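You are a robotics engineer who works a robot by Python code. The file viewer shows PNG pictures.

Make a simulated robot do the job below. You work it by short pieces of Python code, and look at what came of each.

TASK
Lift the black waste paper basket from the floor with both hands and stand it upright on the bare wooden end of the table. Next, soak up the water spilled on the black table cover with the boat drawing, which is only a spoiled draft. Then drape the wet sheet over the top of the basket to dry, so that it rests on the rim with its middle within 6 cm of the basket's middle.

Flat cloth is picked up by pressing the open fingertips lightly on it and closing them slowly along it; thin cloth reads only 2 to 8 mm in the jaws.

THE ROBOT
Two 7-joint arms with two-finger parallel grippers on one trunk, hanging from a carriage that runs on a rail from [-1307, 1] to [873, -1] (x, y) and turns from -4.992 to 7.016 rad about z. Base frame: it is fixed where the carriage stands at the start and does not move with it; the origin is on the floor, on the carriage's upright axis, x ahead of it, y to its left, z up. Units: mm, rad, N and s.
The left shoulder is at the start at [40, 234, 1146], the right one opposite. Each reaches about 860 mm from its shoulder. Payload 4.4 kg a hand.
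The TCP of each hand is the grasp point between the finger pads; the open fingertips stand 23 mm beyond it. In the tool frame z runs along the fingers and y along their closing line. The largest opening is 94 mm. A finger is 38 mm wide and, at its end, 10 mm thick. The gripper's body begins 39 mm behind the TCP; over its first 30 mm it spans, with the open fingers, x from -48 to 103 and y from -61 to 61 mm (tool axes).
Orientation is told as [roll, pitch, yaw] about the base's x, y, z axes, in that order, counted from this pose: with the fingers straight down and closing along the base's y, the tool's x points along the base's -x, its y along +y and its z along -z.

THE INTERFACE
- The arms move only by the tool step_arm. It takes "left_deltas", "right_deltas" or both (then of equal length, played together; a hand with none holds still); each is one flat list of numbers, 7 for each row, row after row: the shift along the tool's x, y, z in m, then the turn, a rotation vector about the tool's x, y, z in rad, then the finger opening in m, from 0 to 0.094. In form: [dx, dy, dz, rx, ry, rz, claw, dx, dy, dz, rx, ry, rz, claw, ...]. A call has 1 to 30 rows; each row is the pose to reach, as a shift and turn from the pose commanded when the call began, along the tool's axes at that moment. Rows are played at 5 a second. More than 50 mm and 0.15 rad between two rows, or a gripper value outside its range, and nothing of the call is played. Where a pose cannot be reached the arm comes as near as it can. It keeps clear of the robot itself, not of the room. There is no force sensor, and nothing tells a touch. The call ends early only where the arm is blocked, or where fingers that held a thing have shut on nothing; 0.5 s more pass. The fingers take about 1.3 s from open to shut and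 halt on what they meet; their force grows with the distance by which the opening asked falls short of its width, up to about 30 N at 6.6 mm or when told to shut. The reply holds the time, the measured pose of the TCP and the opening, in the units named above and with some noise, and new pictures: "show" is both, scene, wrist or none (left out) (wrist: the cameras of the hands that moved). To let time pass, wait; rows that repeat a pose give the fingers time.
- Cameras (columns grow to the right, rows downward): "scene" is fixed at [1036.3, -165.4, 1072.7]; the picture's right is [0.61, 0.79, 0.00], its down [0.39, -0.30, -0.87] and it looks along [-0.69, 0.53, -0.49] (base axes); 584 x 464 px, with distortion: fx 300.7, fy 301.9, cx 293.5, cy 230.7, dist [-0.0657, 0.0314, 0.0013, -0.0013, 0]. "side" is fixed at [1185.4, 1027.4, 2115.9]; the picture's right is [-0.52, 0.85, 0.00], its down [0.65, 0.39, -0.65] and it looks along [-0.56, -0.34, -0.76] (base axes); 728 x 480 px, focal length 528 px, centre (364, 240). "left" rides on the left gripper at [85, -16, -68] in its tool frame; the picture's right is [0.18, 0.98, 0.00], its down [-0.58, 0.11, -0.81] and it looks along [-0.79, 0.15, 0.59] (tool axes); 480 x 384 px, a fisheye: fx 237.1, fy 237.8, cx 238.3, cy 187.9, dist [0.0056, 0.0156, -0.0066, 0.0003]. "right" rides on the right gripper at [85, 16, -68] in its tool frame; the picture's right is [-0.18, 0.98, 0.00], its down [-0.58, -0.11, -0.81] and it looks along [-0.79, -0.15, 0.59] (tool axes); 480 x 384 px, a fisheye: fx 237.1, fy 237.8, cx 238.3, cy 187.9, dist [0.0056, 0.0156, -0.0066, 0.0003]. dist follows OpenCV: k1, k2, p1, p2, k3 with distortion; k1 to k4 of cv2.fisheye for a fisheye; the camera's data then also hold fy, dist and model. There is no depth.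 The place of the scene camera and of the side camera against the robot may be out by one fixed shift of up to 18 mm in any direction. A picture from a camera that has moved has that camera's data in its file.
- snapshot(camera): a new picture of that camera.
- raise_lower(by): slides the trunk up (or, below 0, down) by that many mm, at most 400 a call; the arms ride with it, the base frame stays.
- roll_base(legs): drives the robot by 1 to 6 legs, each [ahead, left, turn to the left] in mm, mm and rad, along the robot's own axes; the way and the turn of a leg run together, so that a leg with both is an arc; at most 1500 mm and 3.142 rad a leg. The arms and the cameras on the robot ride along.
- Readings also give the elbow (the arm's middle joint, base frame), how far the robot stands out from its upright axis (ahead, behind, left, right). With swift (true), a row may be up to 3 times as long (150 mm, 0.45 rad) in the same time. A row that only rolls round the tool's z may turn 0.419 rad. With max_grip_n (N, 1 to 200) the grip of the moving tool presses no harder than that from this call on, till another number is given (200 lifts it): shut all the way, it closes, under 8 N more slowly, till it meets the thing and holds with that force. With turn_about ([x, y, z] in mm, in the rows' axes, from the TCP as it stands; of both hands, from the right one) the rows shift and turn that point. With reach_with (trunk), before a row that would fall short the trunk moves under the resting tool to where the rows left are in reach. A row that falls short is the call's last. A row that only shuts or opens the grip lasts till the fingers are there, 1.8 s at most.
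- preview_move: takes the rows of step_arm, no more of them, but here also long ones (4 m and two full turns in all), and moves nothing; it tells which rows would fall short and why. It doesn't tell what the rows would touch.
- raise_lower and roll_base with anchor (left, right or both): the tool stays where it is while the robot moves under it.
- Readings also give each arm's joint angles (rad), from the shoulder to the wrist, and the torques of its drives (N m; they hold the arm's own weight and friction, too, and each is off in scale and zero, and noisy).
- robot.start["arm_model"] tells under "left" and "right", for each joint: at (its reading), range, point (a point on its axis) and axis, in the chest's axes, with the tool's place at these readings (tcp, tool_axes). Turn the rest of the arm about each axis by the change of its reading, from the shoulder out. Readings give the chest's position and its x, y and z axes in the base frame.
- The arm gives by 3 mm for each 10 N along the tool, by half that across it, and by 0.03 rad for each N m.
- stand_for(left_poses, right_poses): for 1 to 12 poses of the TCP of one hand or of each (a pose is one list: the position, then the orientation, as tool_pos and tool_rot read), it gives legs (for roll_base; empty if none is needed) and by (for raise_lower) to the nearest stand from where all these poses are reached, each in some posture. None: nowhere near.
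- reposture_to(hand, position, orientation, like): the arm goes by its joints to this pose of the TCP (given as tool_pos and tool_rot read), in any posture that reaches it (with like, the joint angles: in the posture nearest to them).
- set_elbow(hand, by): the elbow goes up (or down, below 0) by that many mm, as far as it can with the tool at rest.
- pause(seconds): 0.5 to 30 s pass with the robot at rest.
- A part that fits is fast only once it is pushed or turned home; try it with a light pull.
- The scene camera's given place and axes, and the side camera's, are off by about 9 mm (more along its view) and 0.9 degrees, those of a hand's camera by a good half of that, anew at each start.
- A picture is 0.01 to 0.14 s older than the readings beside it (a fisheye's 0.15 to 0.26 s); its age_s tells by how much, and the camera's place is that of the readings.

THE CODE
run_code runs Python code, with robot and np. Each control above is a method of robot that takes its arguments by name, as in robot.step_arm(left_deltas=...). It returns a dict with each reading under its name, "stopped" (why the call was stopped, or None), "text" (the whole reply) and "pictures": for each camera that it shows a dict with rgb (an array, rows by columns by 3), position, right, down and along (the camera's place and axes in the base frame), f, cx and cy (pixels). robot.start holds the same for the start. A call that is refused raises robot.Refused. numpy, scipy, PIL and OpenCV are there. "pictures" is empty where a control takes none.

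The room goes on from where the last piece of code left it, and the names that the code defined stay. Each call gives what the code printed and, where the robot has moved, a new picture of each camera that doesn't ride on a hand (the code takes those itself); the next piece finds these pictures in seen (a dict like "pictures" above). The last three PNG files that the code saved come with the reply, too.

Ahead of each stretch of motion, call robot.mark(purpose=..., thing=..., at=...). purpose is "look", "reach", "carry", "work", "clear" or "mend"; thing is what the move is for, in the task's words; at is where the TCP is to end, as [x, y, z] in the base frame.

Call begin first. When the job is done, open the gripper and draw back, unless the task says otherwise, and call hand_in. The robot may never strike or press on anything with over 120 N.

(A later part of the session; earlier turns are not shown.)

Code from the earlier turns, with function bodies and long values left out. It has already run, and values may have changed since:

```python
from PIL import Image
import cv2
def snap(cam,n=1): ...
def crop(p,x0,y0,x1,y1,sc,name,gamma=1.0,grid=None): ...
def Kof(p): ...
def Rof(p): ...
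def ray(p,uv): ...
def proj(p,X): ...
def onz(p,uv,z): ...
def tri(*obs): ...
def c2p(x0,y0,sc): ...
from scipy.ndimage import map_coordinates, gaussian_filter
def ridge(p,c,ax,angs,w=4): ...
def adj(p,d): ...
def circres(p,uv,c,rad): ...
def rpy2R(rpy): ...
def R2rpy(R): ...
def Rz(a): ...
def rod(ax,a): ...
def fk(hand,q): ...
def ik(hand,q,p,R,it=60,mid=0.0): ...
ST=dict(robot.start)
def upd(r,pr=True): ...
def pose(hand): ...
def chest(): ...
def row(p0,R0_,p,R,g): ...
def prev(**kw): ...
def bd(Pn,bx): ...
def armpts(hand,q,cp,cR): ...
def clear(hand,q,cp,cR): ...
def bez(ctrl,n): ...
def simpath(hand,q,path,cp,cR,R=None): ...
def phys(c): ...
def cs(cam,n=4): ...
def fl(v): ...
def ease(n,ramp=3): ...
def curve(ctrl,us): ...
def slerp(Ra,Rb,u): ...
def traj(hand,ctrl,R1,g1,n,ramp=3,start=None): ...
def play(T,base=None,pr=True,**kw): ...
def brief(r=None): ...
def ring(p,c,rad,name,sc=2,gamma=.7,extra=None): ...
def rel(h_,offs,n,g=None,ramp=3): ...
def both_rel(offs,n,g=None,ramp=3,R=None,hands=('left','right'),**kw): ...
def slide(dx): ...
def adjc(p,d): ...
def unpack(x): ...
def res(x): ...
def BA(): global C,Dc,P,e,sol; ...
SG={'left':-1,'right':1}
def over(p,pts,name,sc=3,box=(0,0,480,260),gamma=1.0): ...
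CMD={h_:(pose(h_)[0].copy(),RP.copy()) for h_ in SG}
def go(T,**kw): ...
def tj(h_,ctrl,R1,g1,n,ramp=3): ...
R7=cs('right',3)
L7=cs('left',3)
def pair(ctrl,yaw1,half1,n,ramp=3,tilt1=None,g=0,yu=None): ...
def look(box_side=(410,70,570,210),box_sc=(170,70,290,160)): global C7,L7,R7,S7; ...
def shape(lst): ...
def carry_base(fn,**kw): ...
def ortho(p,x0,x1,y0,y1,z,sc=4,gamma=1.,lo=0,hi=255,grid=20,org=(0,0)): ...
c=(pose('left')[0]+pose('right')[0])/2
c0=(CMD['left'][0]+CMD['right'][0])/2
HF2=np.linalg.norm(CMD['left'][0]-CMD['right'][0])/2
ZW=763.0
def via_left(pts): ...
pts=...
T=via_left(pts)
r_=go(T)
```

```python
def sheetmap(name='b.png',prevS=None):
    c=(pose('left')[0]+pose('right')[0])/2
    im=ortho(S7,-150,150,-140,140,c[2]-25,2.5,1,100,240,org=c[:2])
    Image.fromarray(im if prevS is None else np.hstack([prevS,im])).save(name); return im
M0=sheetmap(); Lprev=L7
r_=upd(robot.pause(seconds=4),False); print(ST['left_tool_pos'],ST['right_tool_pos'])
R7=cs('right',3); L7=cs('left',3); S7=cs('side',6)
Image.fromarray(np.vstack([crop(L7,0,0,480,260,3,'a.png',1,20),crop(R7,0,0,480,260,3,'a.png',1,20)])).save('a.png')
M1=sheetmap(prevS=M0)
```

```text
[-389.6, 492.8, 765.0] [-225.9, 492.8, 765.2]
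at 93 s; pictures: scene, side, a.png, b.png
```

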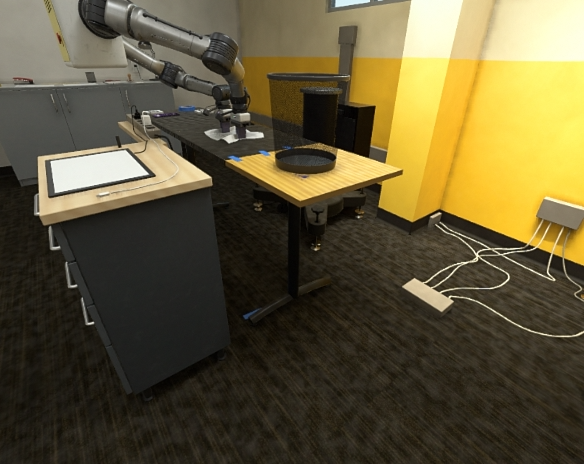

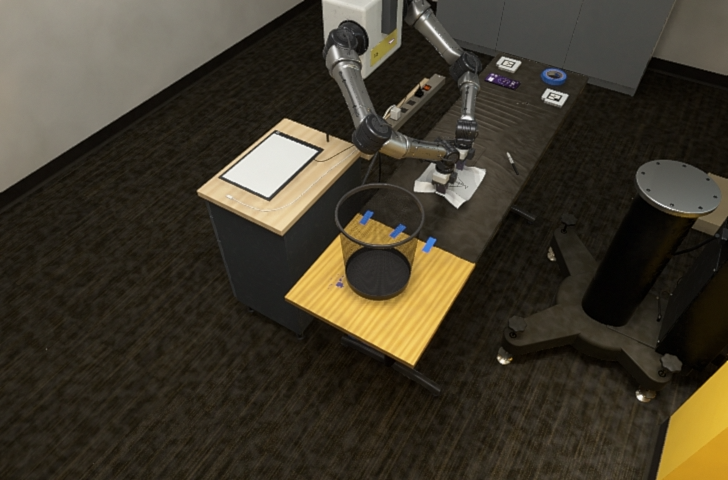

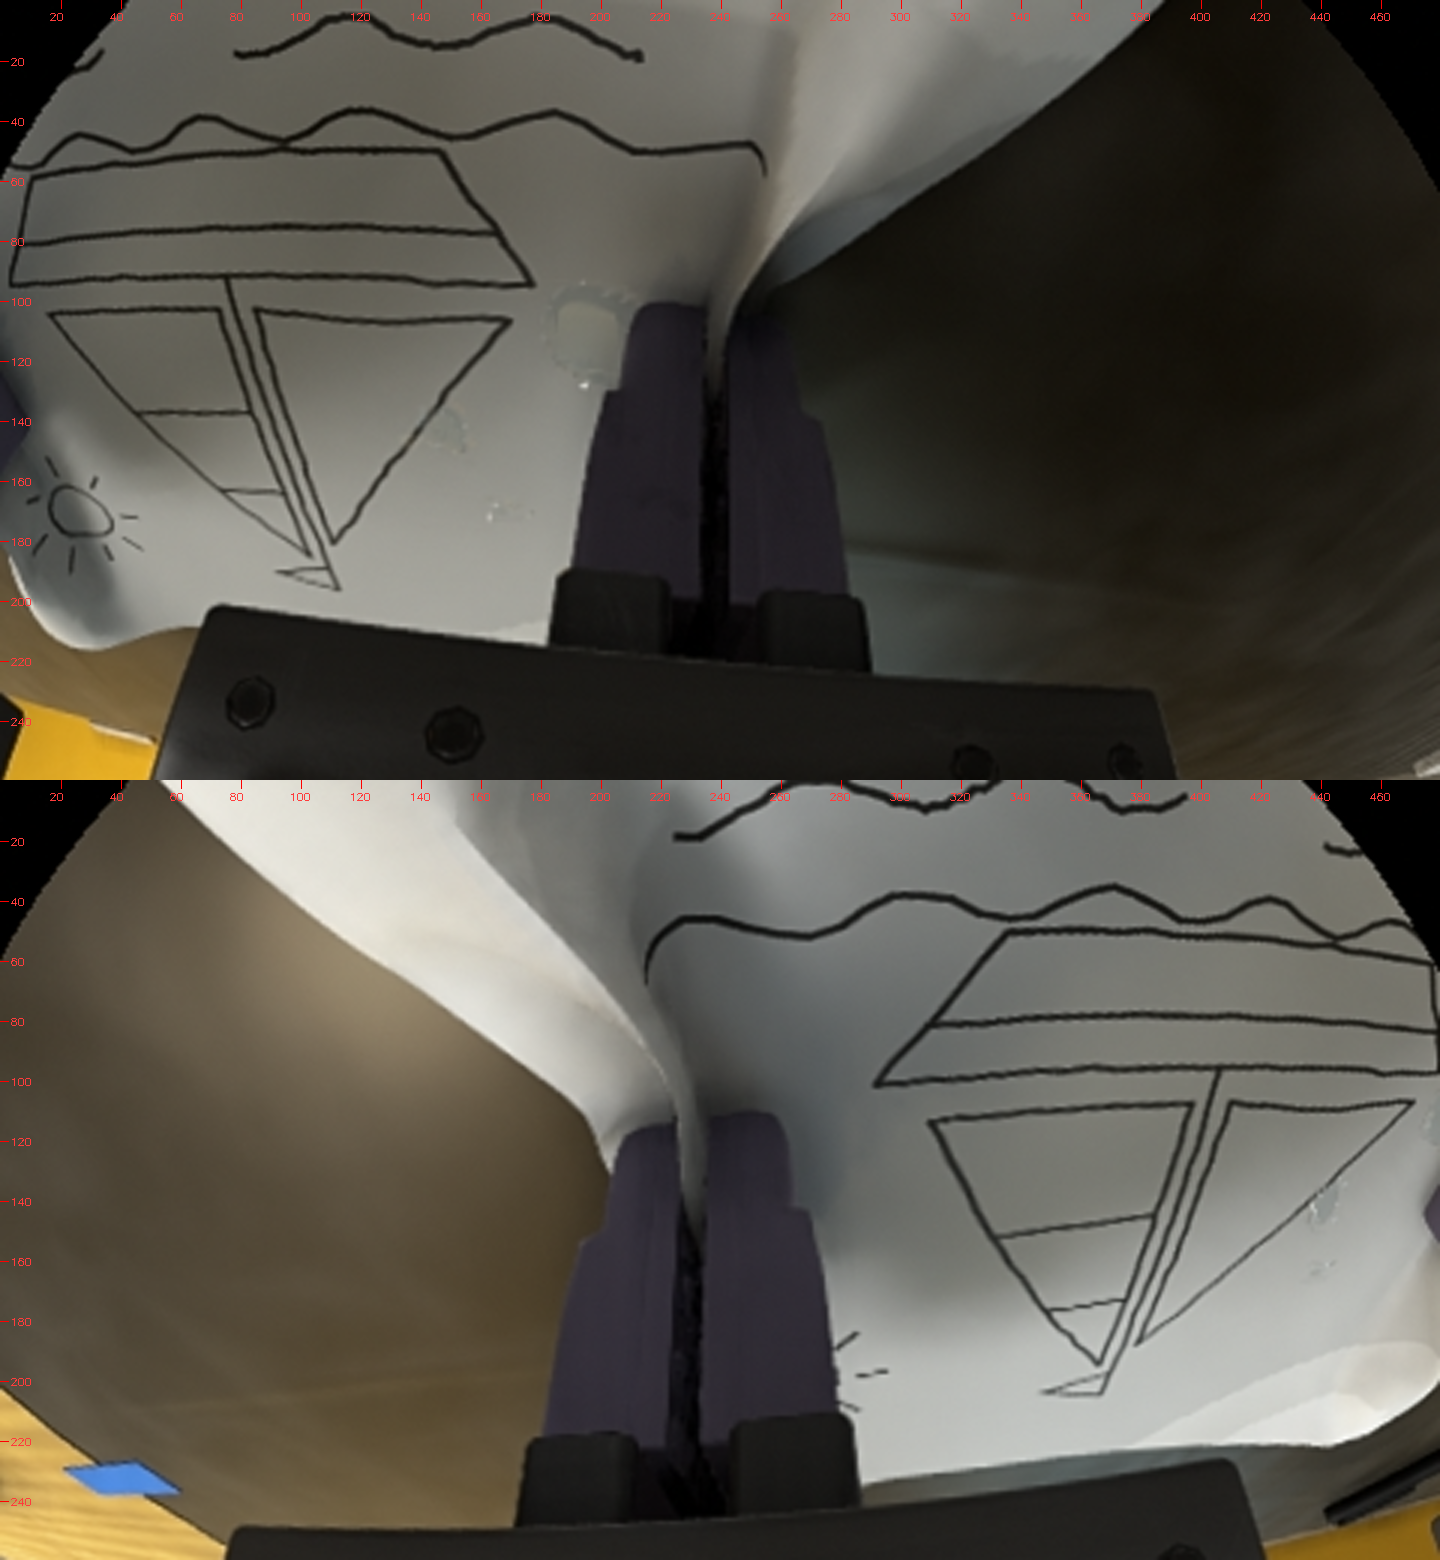

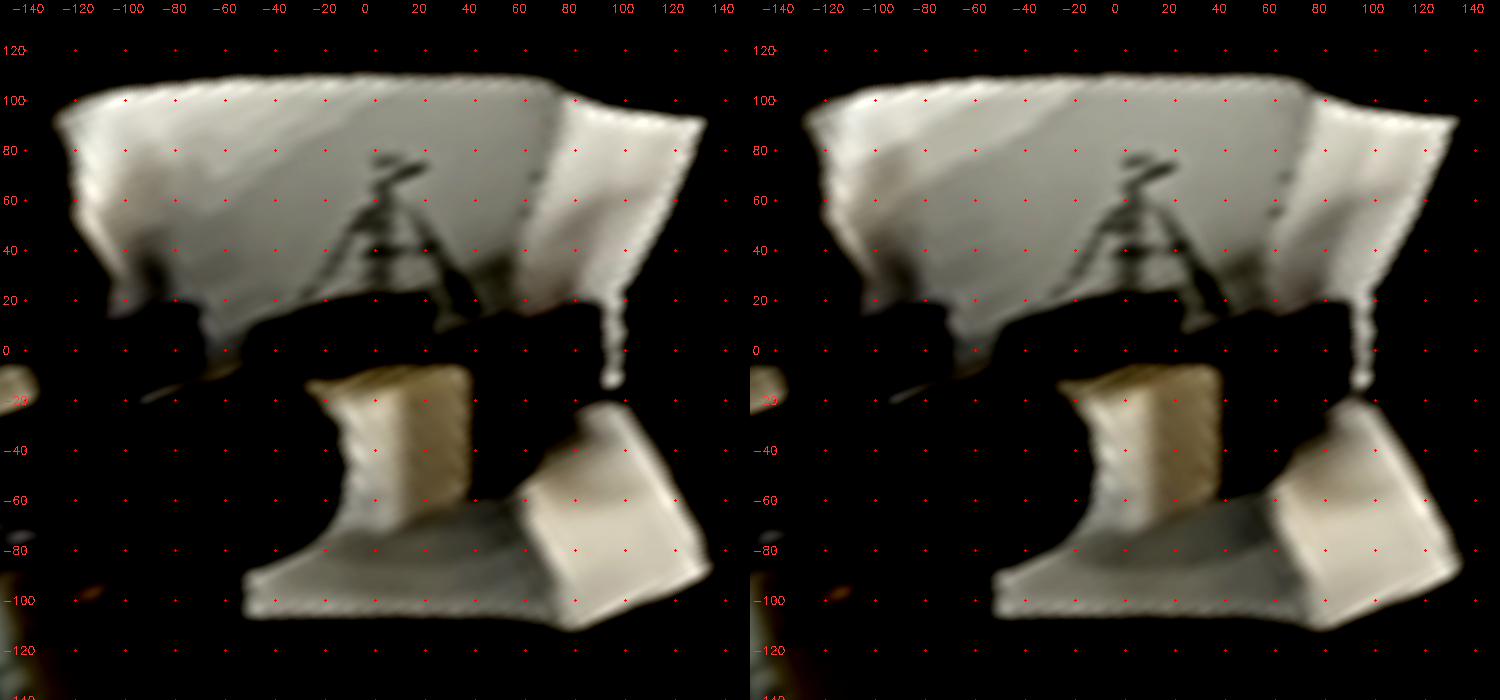

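```python
R7=cs('right',12); L7=cs('left',12); S7=cs('side',20)
def edges(p,box,sc,s=0.8,k=25):
    g=np.log(p['rgb'].astype(float).mean(2)+5); g=gaussian_filter(g,s); gy,gx=np.gradient(g); m=np.hypot(gx,gy)
    a_=np.clip(m*k*255,0,255).astype(np.uint8)[box[1]:box[3],box[0]:box[2]]
    return cv2.resize(a_,None,fx=sc,fy=sc,interpolation=cv2.INTER_CUBIC)
Image.fromarray(np.vstack([edges(L7,(0,0,480,250),3,k=35),edges(R7,(0,0,480,250),3,k=35)])).save('a.png')
a_=S7['rgb'][150:220,400:500].astype(float); Image.fromarray(cv2.resize(np.clip((a_-110)/(240-110)*255,0,255).astype(np.uint8),None,fx=12,fy=12,interpolation=cv2.INTER_CUBIC)).save('b.png')
Image.fromarray(ortho(L7,-440,-280,430,590,738.5,5,1,40,160)).save('c.png')
```

```text
at 93 s; pictures: a.png, b.png, c.png
```

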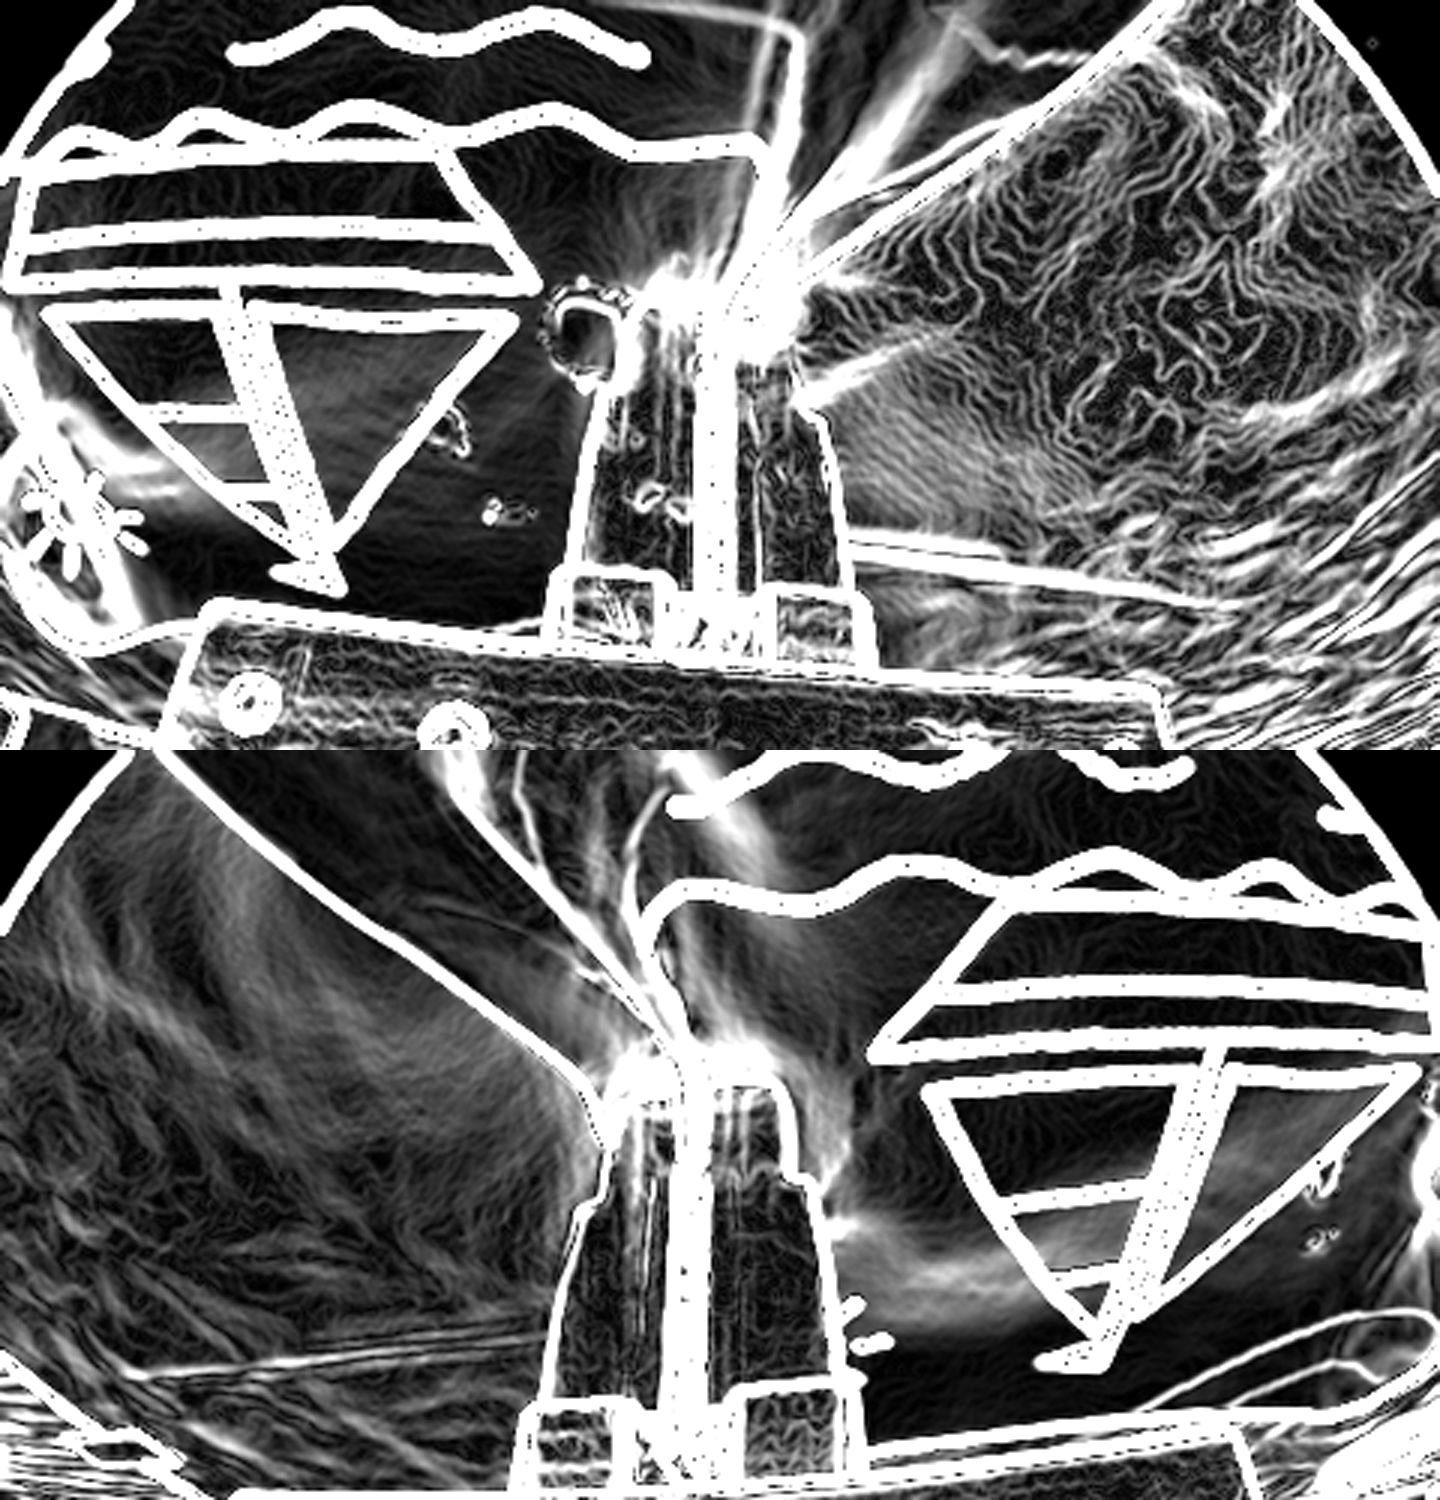

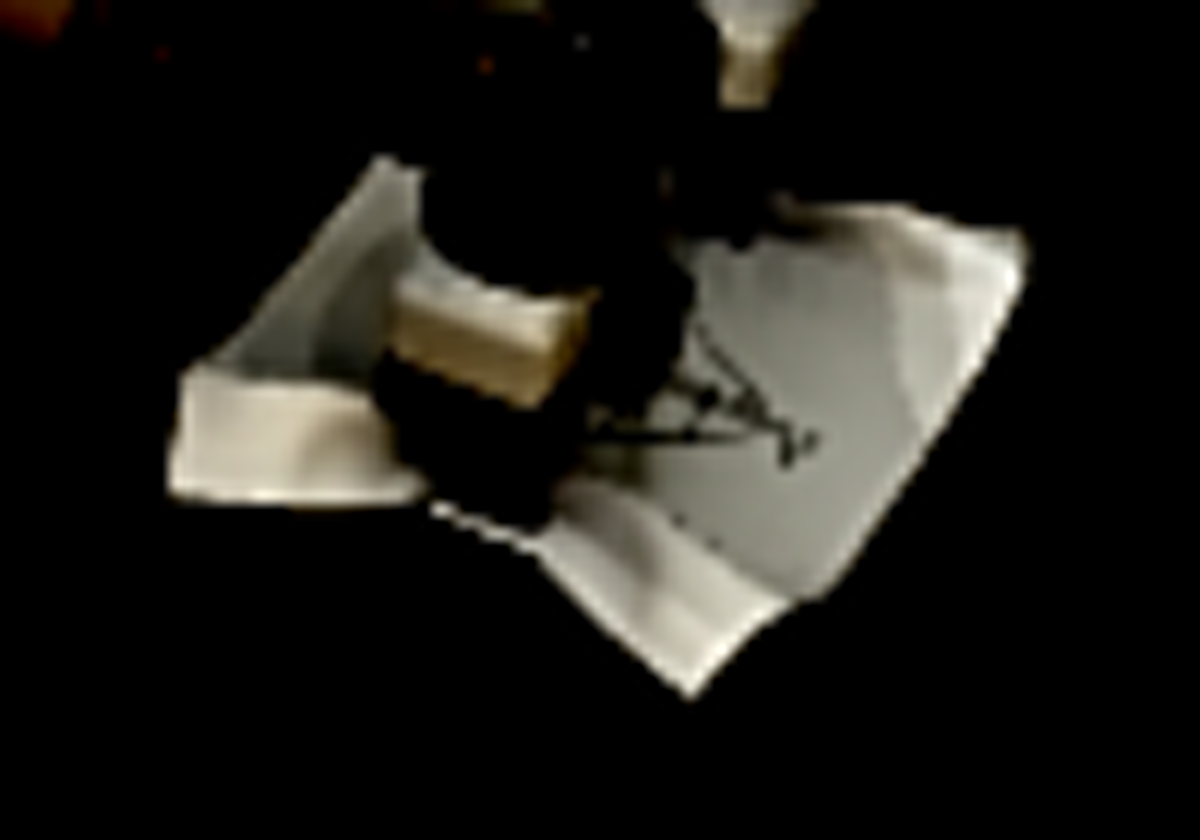

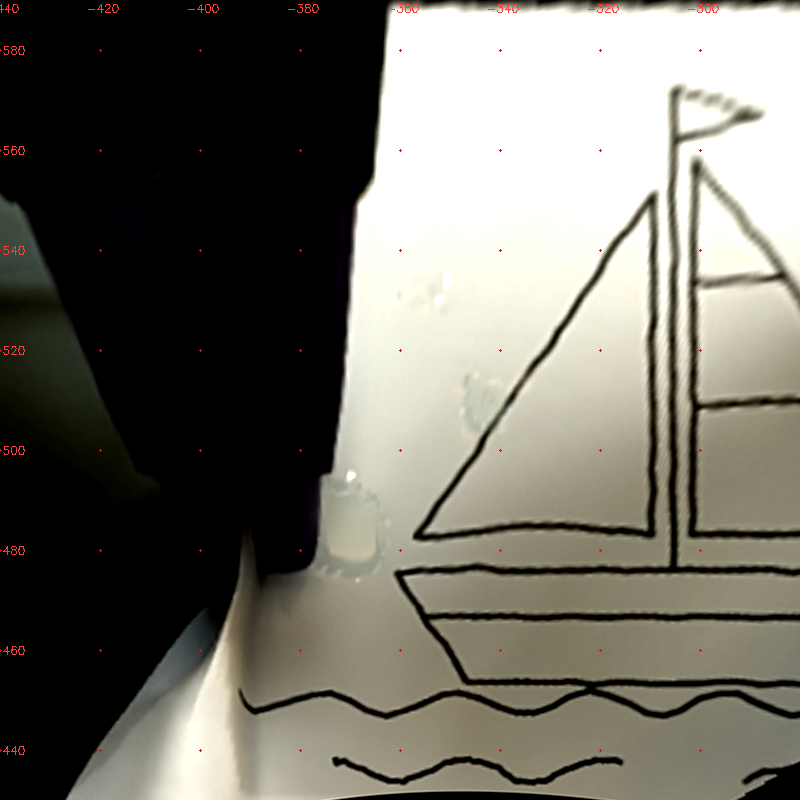

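```python
p0=CMD['left'][0]; p1=np.array([-392,574,ZW])
pts=curve([p0,p1],ease(12,4))
print(prev(left=[(p1,CMD['left'][1])],right=[(p1+CMD['right'][0]-p0,CMD['right'][1])]))
robot.mark(purpose='work',thing='water spilled on the black table cover',at=fl(p1))
r_=go(via_left(pts))
def look2():
    global L7,R7,S7
    R7=cs('right',5); L7=cs('left',5); S7=cs('side',10)
    Image.fromarray(np.vstack([crop(L7,0,0,480,260,3,'a.png',1,20),crop(R7,0,0,480,260,3,'a.png',1,20)])).save('a.png')
    crop(S7,390,130,530,225,10,'b.png',1.2,20)
if not r_['stopped']: r_=upd(robot.pause(seconds=4),False)
look2()
```

```text
every row is in reach
stopped: None {"left joints allow a turn about the tool's z of": [3.84, -2.269], "right joints allow a turn about the tool's z of": [2.269, -3.665]}
  time_s 96.1
  left_tool_pos [-393.7, 573.3, 765.4]
  left_tool_rot [-0.002, 0.003, 1.569]
  left_finger_gap 1.7
  left_joint angles [1.056, -0.152, -1.445, 0.733, 1.079, -1.332, 0.895]
  left_joint torques [29.78, -4.65, 5.4, 3.16, -0.33, 0.01, -0.25]
  right_tool_pos [-229.4, 574.9, 763.9]
  right_tool_rot [0.004, 0.002, 1.567]
  right_finger_gap 1.8
  right_joint angles [1.213, 0.618, -1.768, 1.306, 1.377, -1.108, 0.782]
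  right_joint torques [19.51, 1.91, 8.26, 0.96, 0.23, 0.03, 0.03]
  robot x, y, heading [-467.6, -4.0, 1.589]
  chest position [-466.6, 1.0, 1195.6]
left meas-cmd [-1.7 -0.7  2.4]
right meas-cmd [-1.8  0.7  0.1]
at 100 s; pictures: scene, side, a.png, b.png
```

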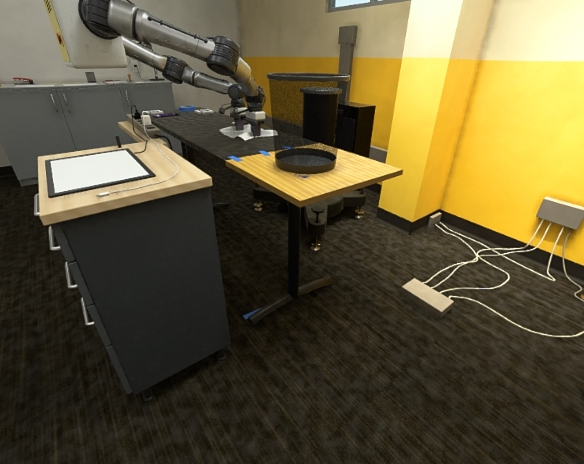

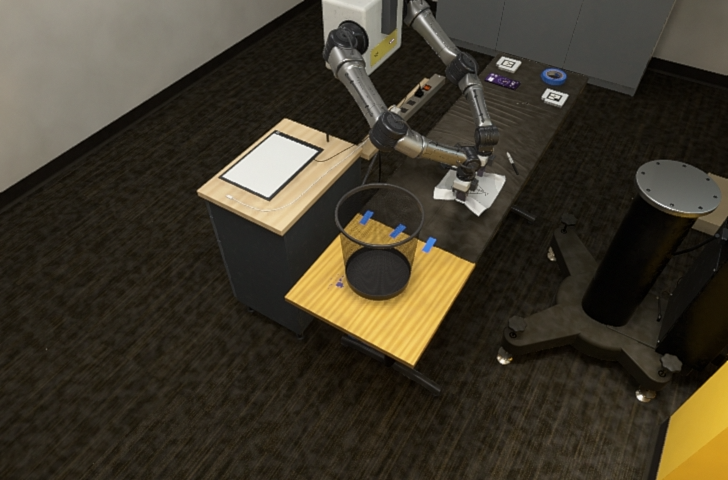

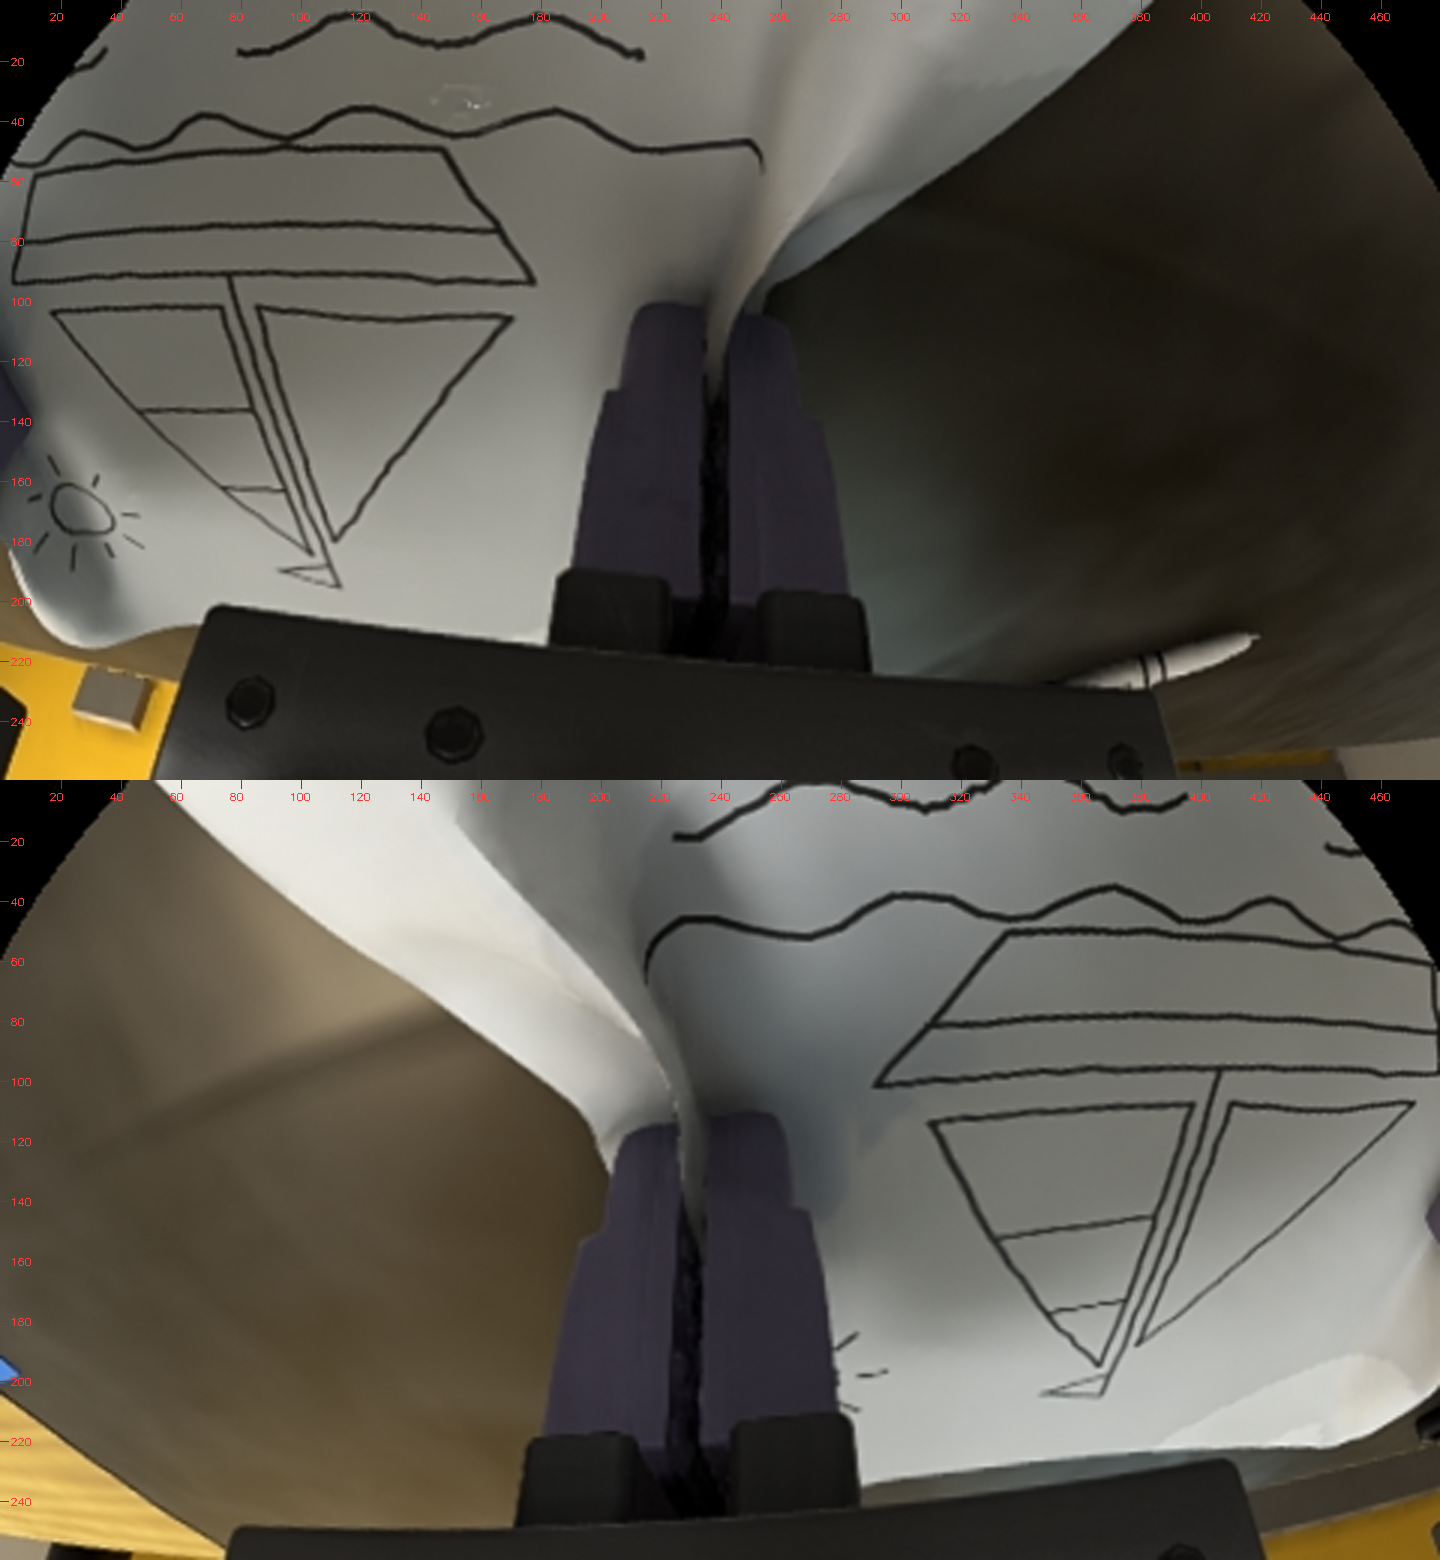

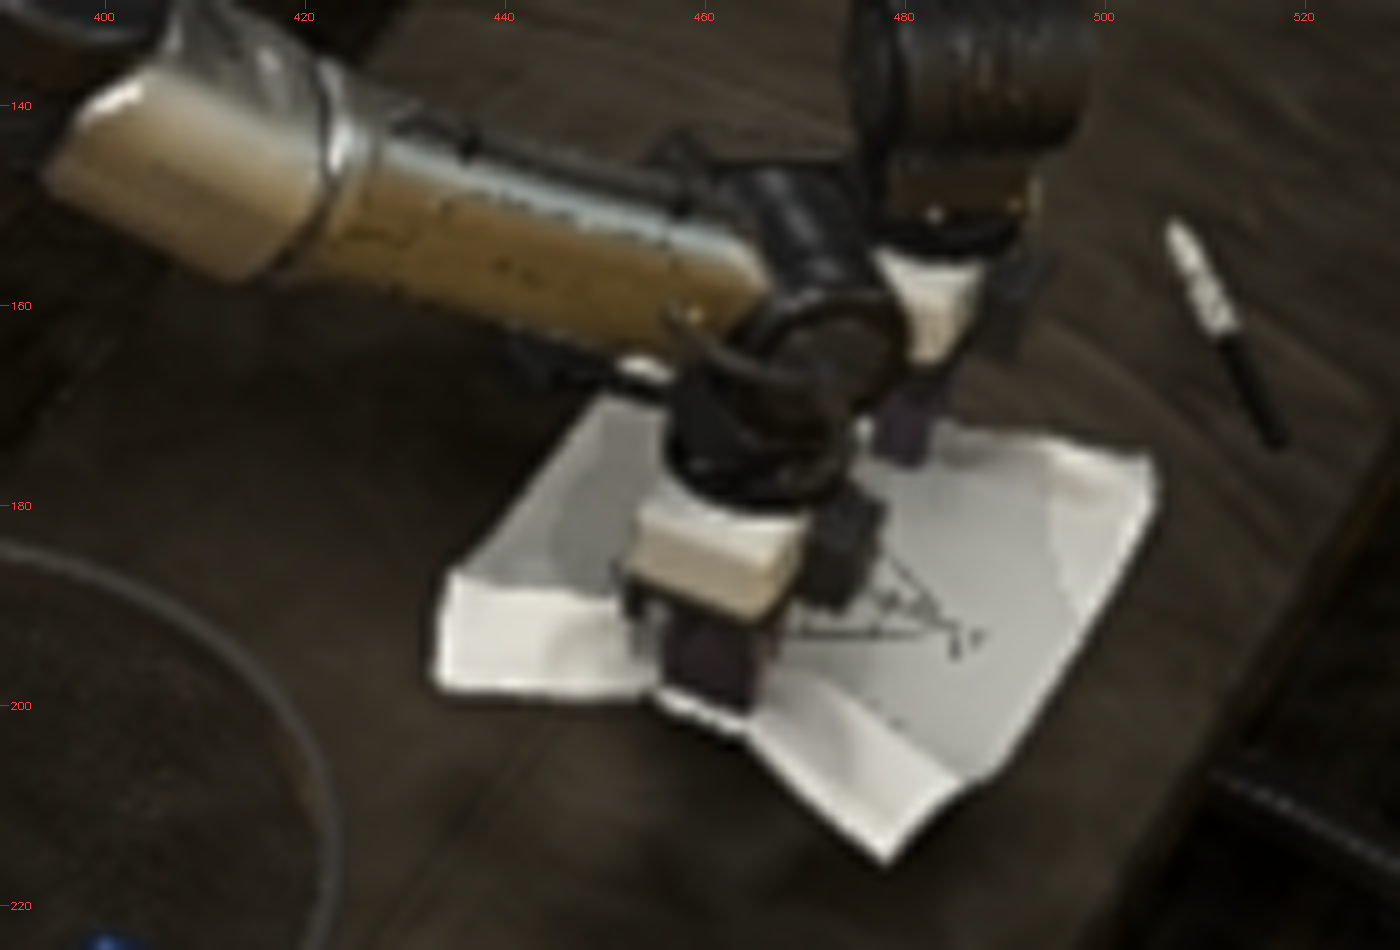

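```python
p0=CMD['left'][0]; p1=np.array([-275,485,825.])
pts=curve([p0,p0+[0,0,45],p1],ease(8,3))
print(prev(left=[(p1,CMD['left'][1])],right=[(p1+CMD['right'][0]-p0,CMD['right'][1])]))
robot.mark(purpose='work',thing='water spilled on the black table cover',at=fl(p1))
r_=go(via_left(pts))
look2()
Image.fromarray(ortho(L7,-480,-280,420,640,738,4,1,0,130)).save('c.png')
```

```text
every row is in reach
stopped: None {"left joints allow a turn about the tool's z of": [4.189, -1.92], "right joints allow a turn about the tool's z of": [2.269, -3.665]}
  time_s 102.1
  left_tool_pos [-274.9, 484.0, 827.2]
  left_tool_rot [-0.006, 0.001, 1.569]
  left_finger_gap 1.7
  left_joint angles [1.079, -0.29, -1.471, 0.953, 1.051, -1.485, 1.222]
  left_joint torques [26.57, -4.56, 5.95, 2.52, -0.31, -0.51, -0.25]
  right_tool_pos [-111.4, 485.0, 827.7]
  right_tool_rot [0.009, 0.001, 1.57]
  right_finger_gap 1.8
  right_joint angles [1.283, 1.047, -1.78, 1.731, 1.346, -1.141, 0.766]
  right_joint torques [15.62, 5.28, 8.34, 0.0, -0.19, -0.54, -0.02]
  robot x, y, heading [-467.6, -4.0, 1.589]
  chest position [-466.5, 0.9, 1196.0]
left meas-cmd [ 0.1 -1.   2.2]
right meas-cmd [-0.8 -0.2  1.9]
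at 102 s; pictures: scene, side, a.png, b.png, c.png
```

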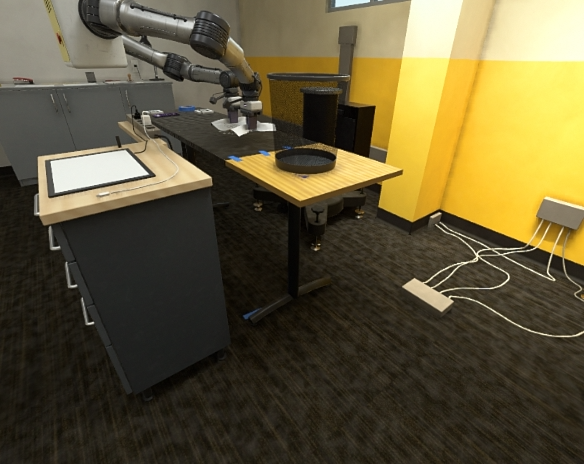

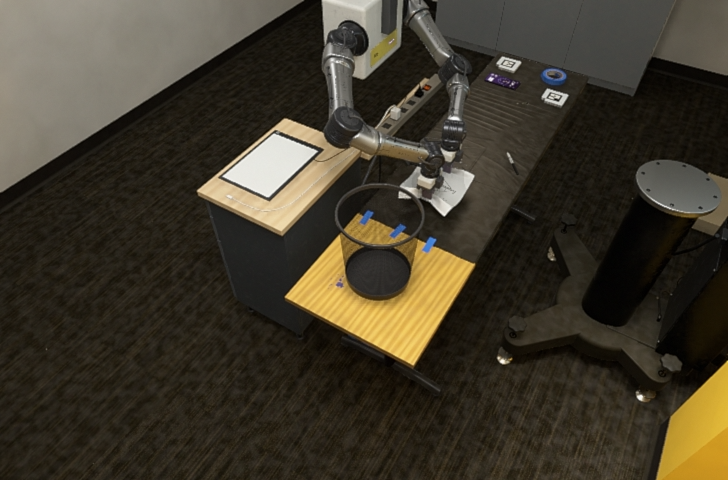

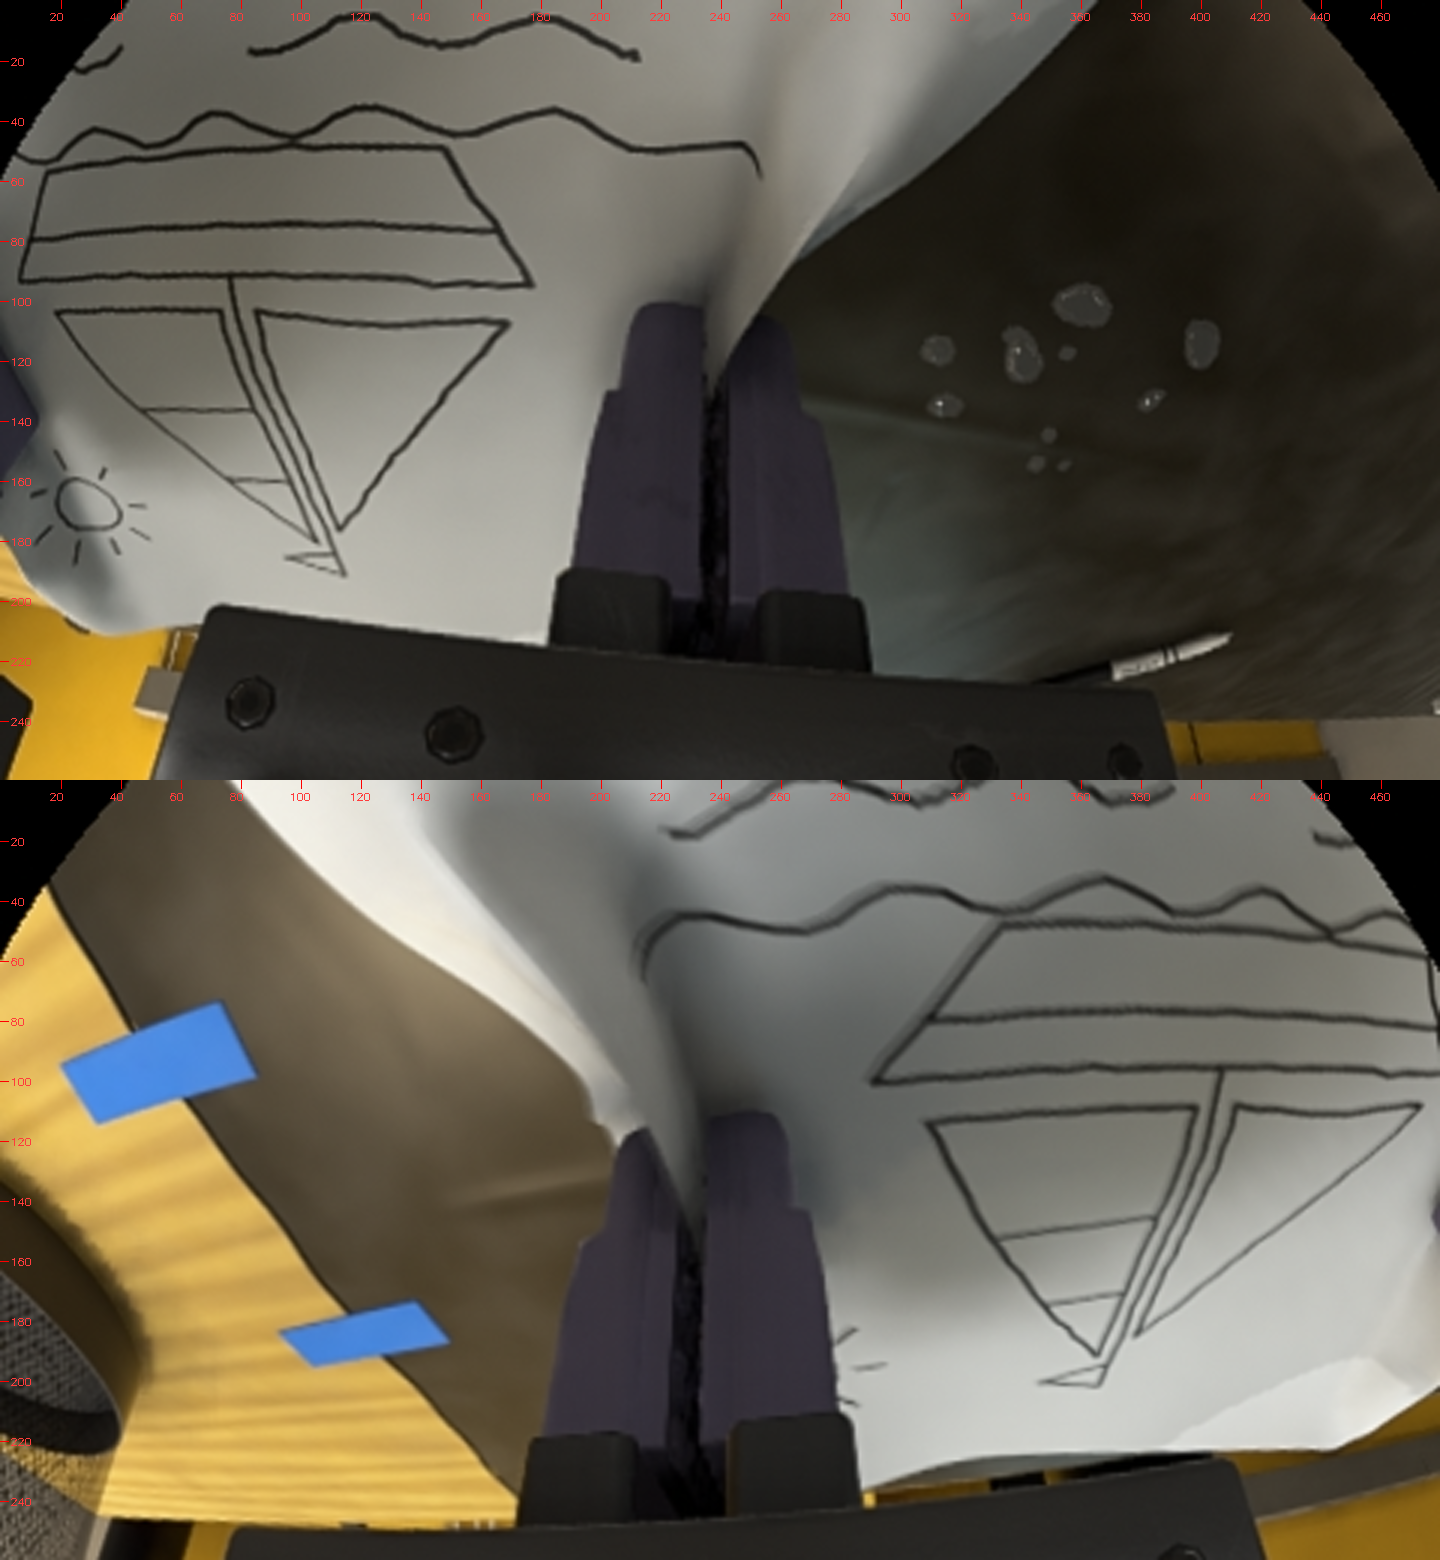

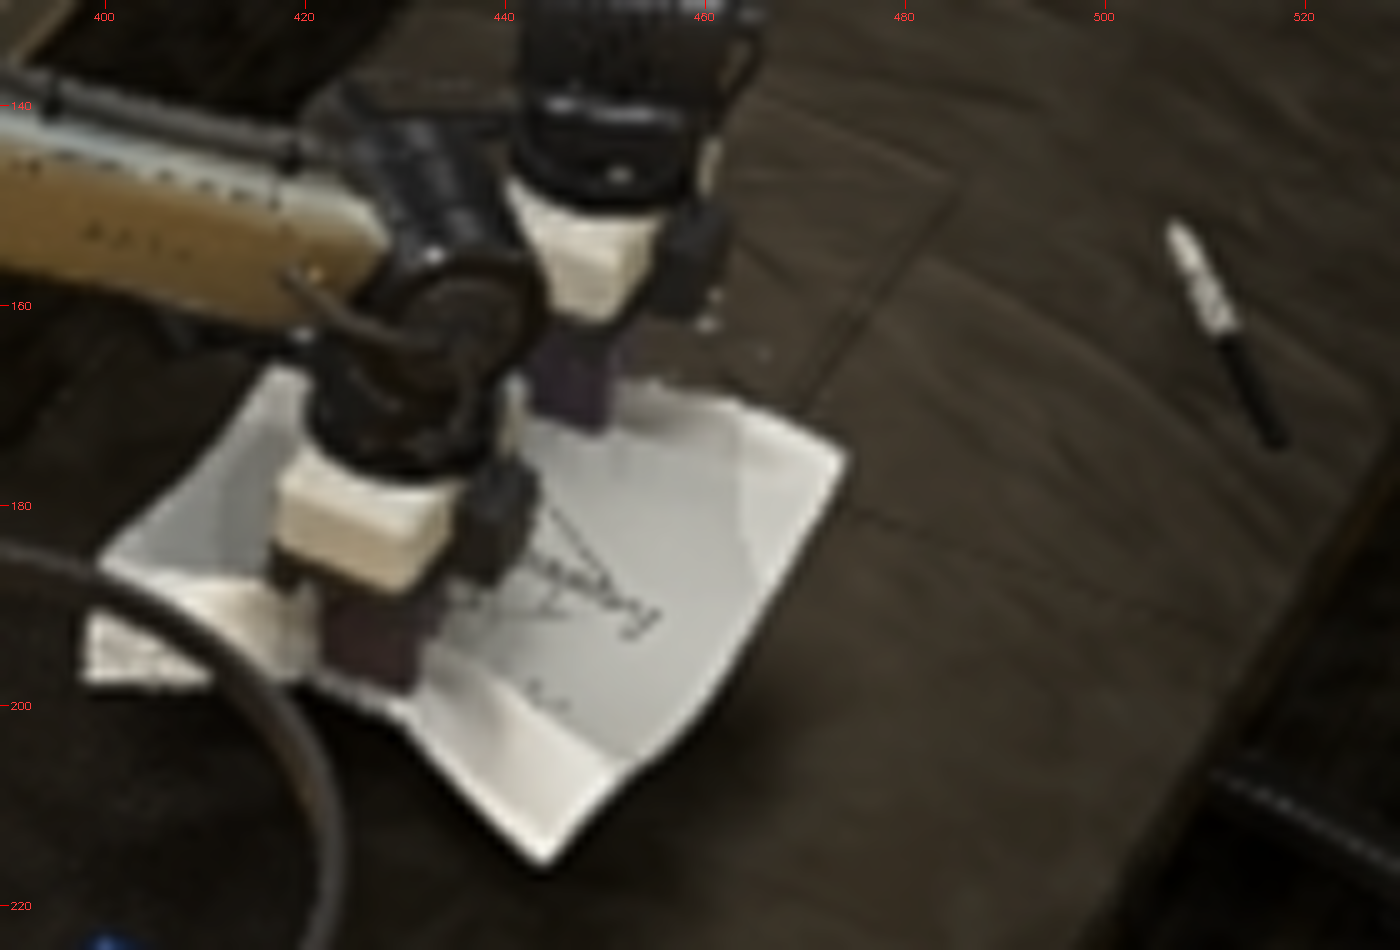

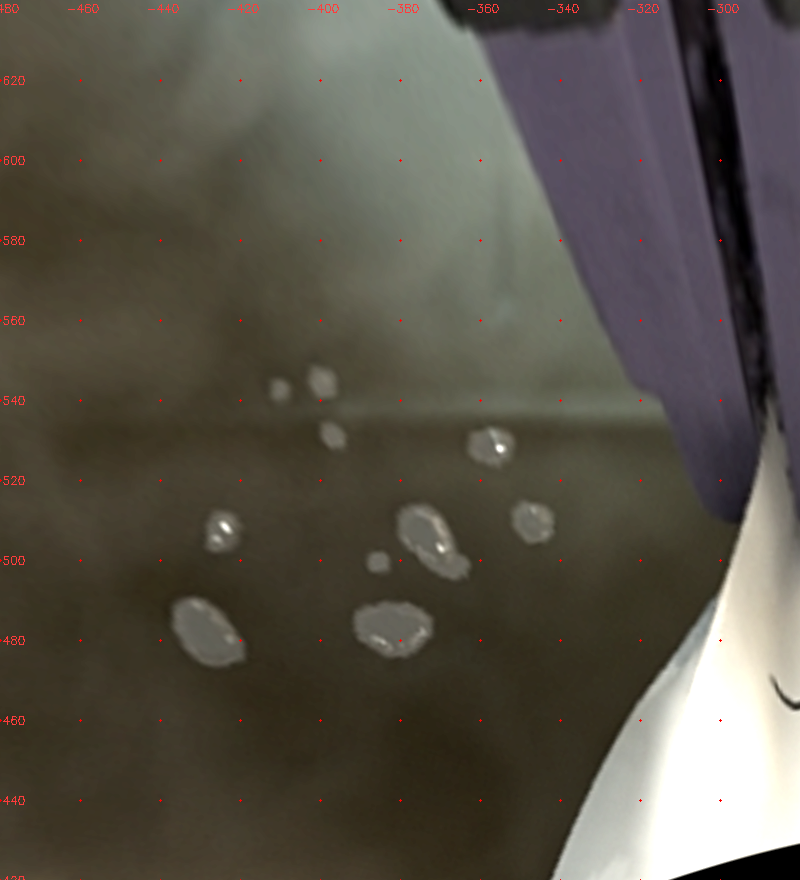

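```python
sA=c2p(390,90,7); cA=c2p(180,70,10)
for nm,s_,c_ in(('nr',(168,710),(492,737)),('fr',(473,828),(840,670))):
    X_,er=tri((S7,sA(*s_)),(C7,cA(*c_))); print(nm,X_-[-308,492.8,738.5],er)
p0=CMD['left'][0]; p1=np.array([-633,425,ZW-0.5])
pts=list(curve([p0,[-600,430,822],[-633,425,805],p1],ease(13,4)))
pts+=[p1+[1.4*(i+1),0,0] for i in range(17)]
print(prev(left=[(p1,CMD['left'][1])],right=[(p1+CMD['right'][0]-p0,CMD['right'][1])]))
robot.mark(purpose='work',thing='water spilled on the black table cover',at=fl(pts[-1]+CMD['right'][0]-p0))
r_=go(via_left(pts))
look2()
Image.fromarray(ortho(R7,-480,-280,420,640,738,4,1,0,160)).save('c.png')
```

```text
nr [134.4 -88.4   0.2] [0.5, 0.5]
fr [135.3  93.2   5.5] [0.6, 0.6]
every row is in reach
stopped: None {"left joints allow a turn about the tool's z of": [4.538, -2.967], "right joints allow a turn about the tool's z of": [2.443, -4.712]}
  time_s 108.6
  left_tool_pos [-610.9, 427.6, 763.9]
  left_tool_rot [0.001, 0.001, 1.569]
  left_finger_gap 1.7
  left_joint angles [0.92, 0.62, -1.513, 1.813, 0.976, -1.393, 1.215]
  left_joint torques [20.45, 1.47, 7.02, 5.02, -0.09, 0.06, -0.25]
  right_tool_pos [-448.1, 429.7, 767.5]
  right_tool_rot [0.006, 0.0, 1.567]
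  right_finger_gap 1.8
  right_joint angles [1.148, 0.339, -1.81, 1.686, 1.11, -1.26, 1.491]
  right_joint torques [18.08, -0.65, 8.1, 2.79, 0.27, 0.0, 0.08]
  robot x, y, heading [-467.6, -4.0, 1.589]
  chest position [-466.9, 1.2, 1195.9]
left meas-cmd [-1.7  2.6  1.4]
right meas-cmd [-3.3  4.5  4.2]
at 109 s; pictures: scene, side, a.png, b.png, c.png
```

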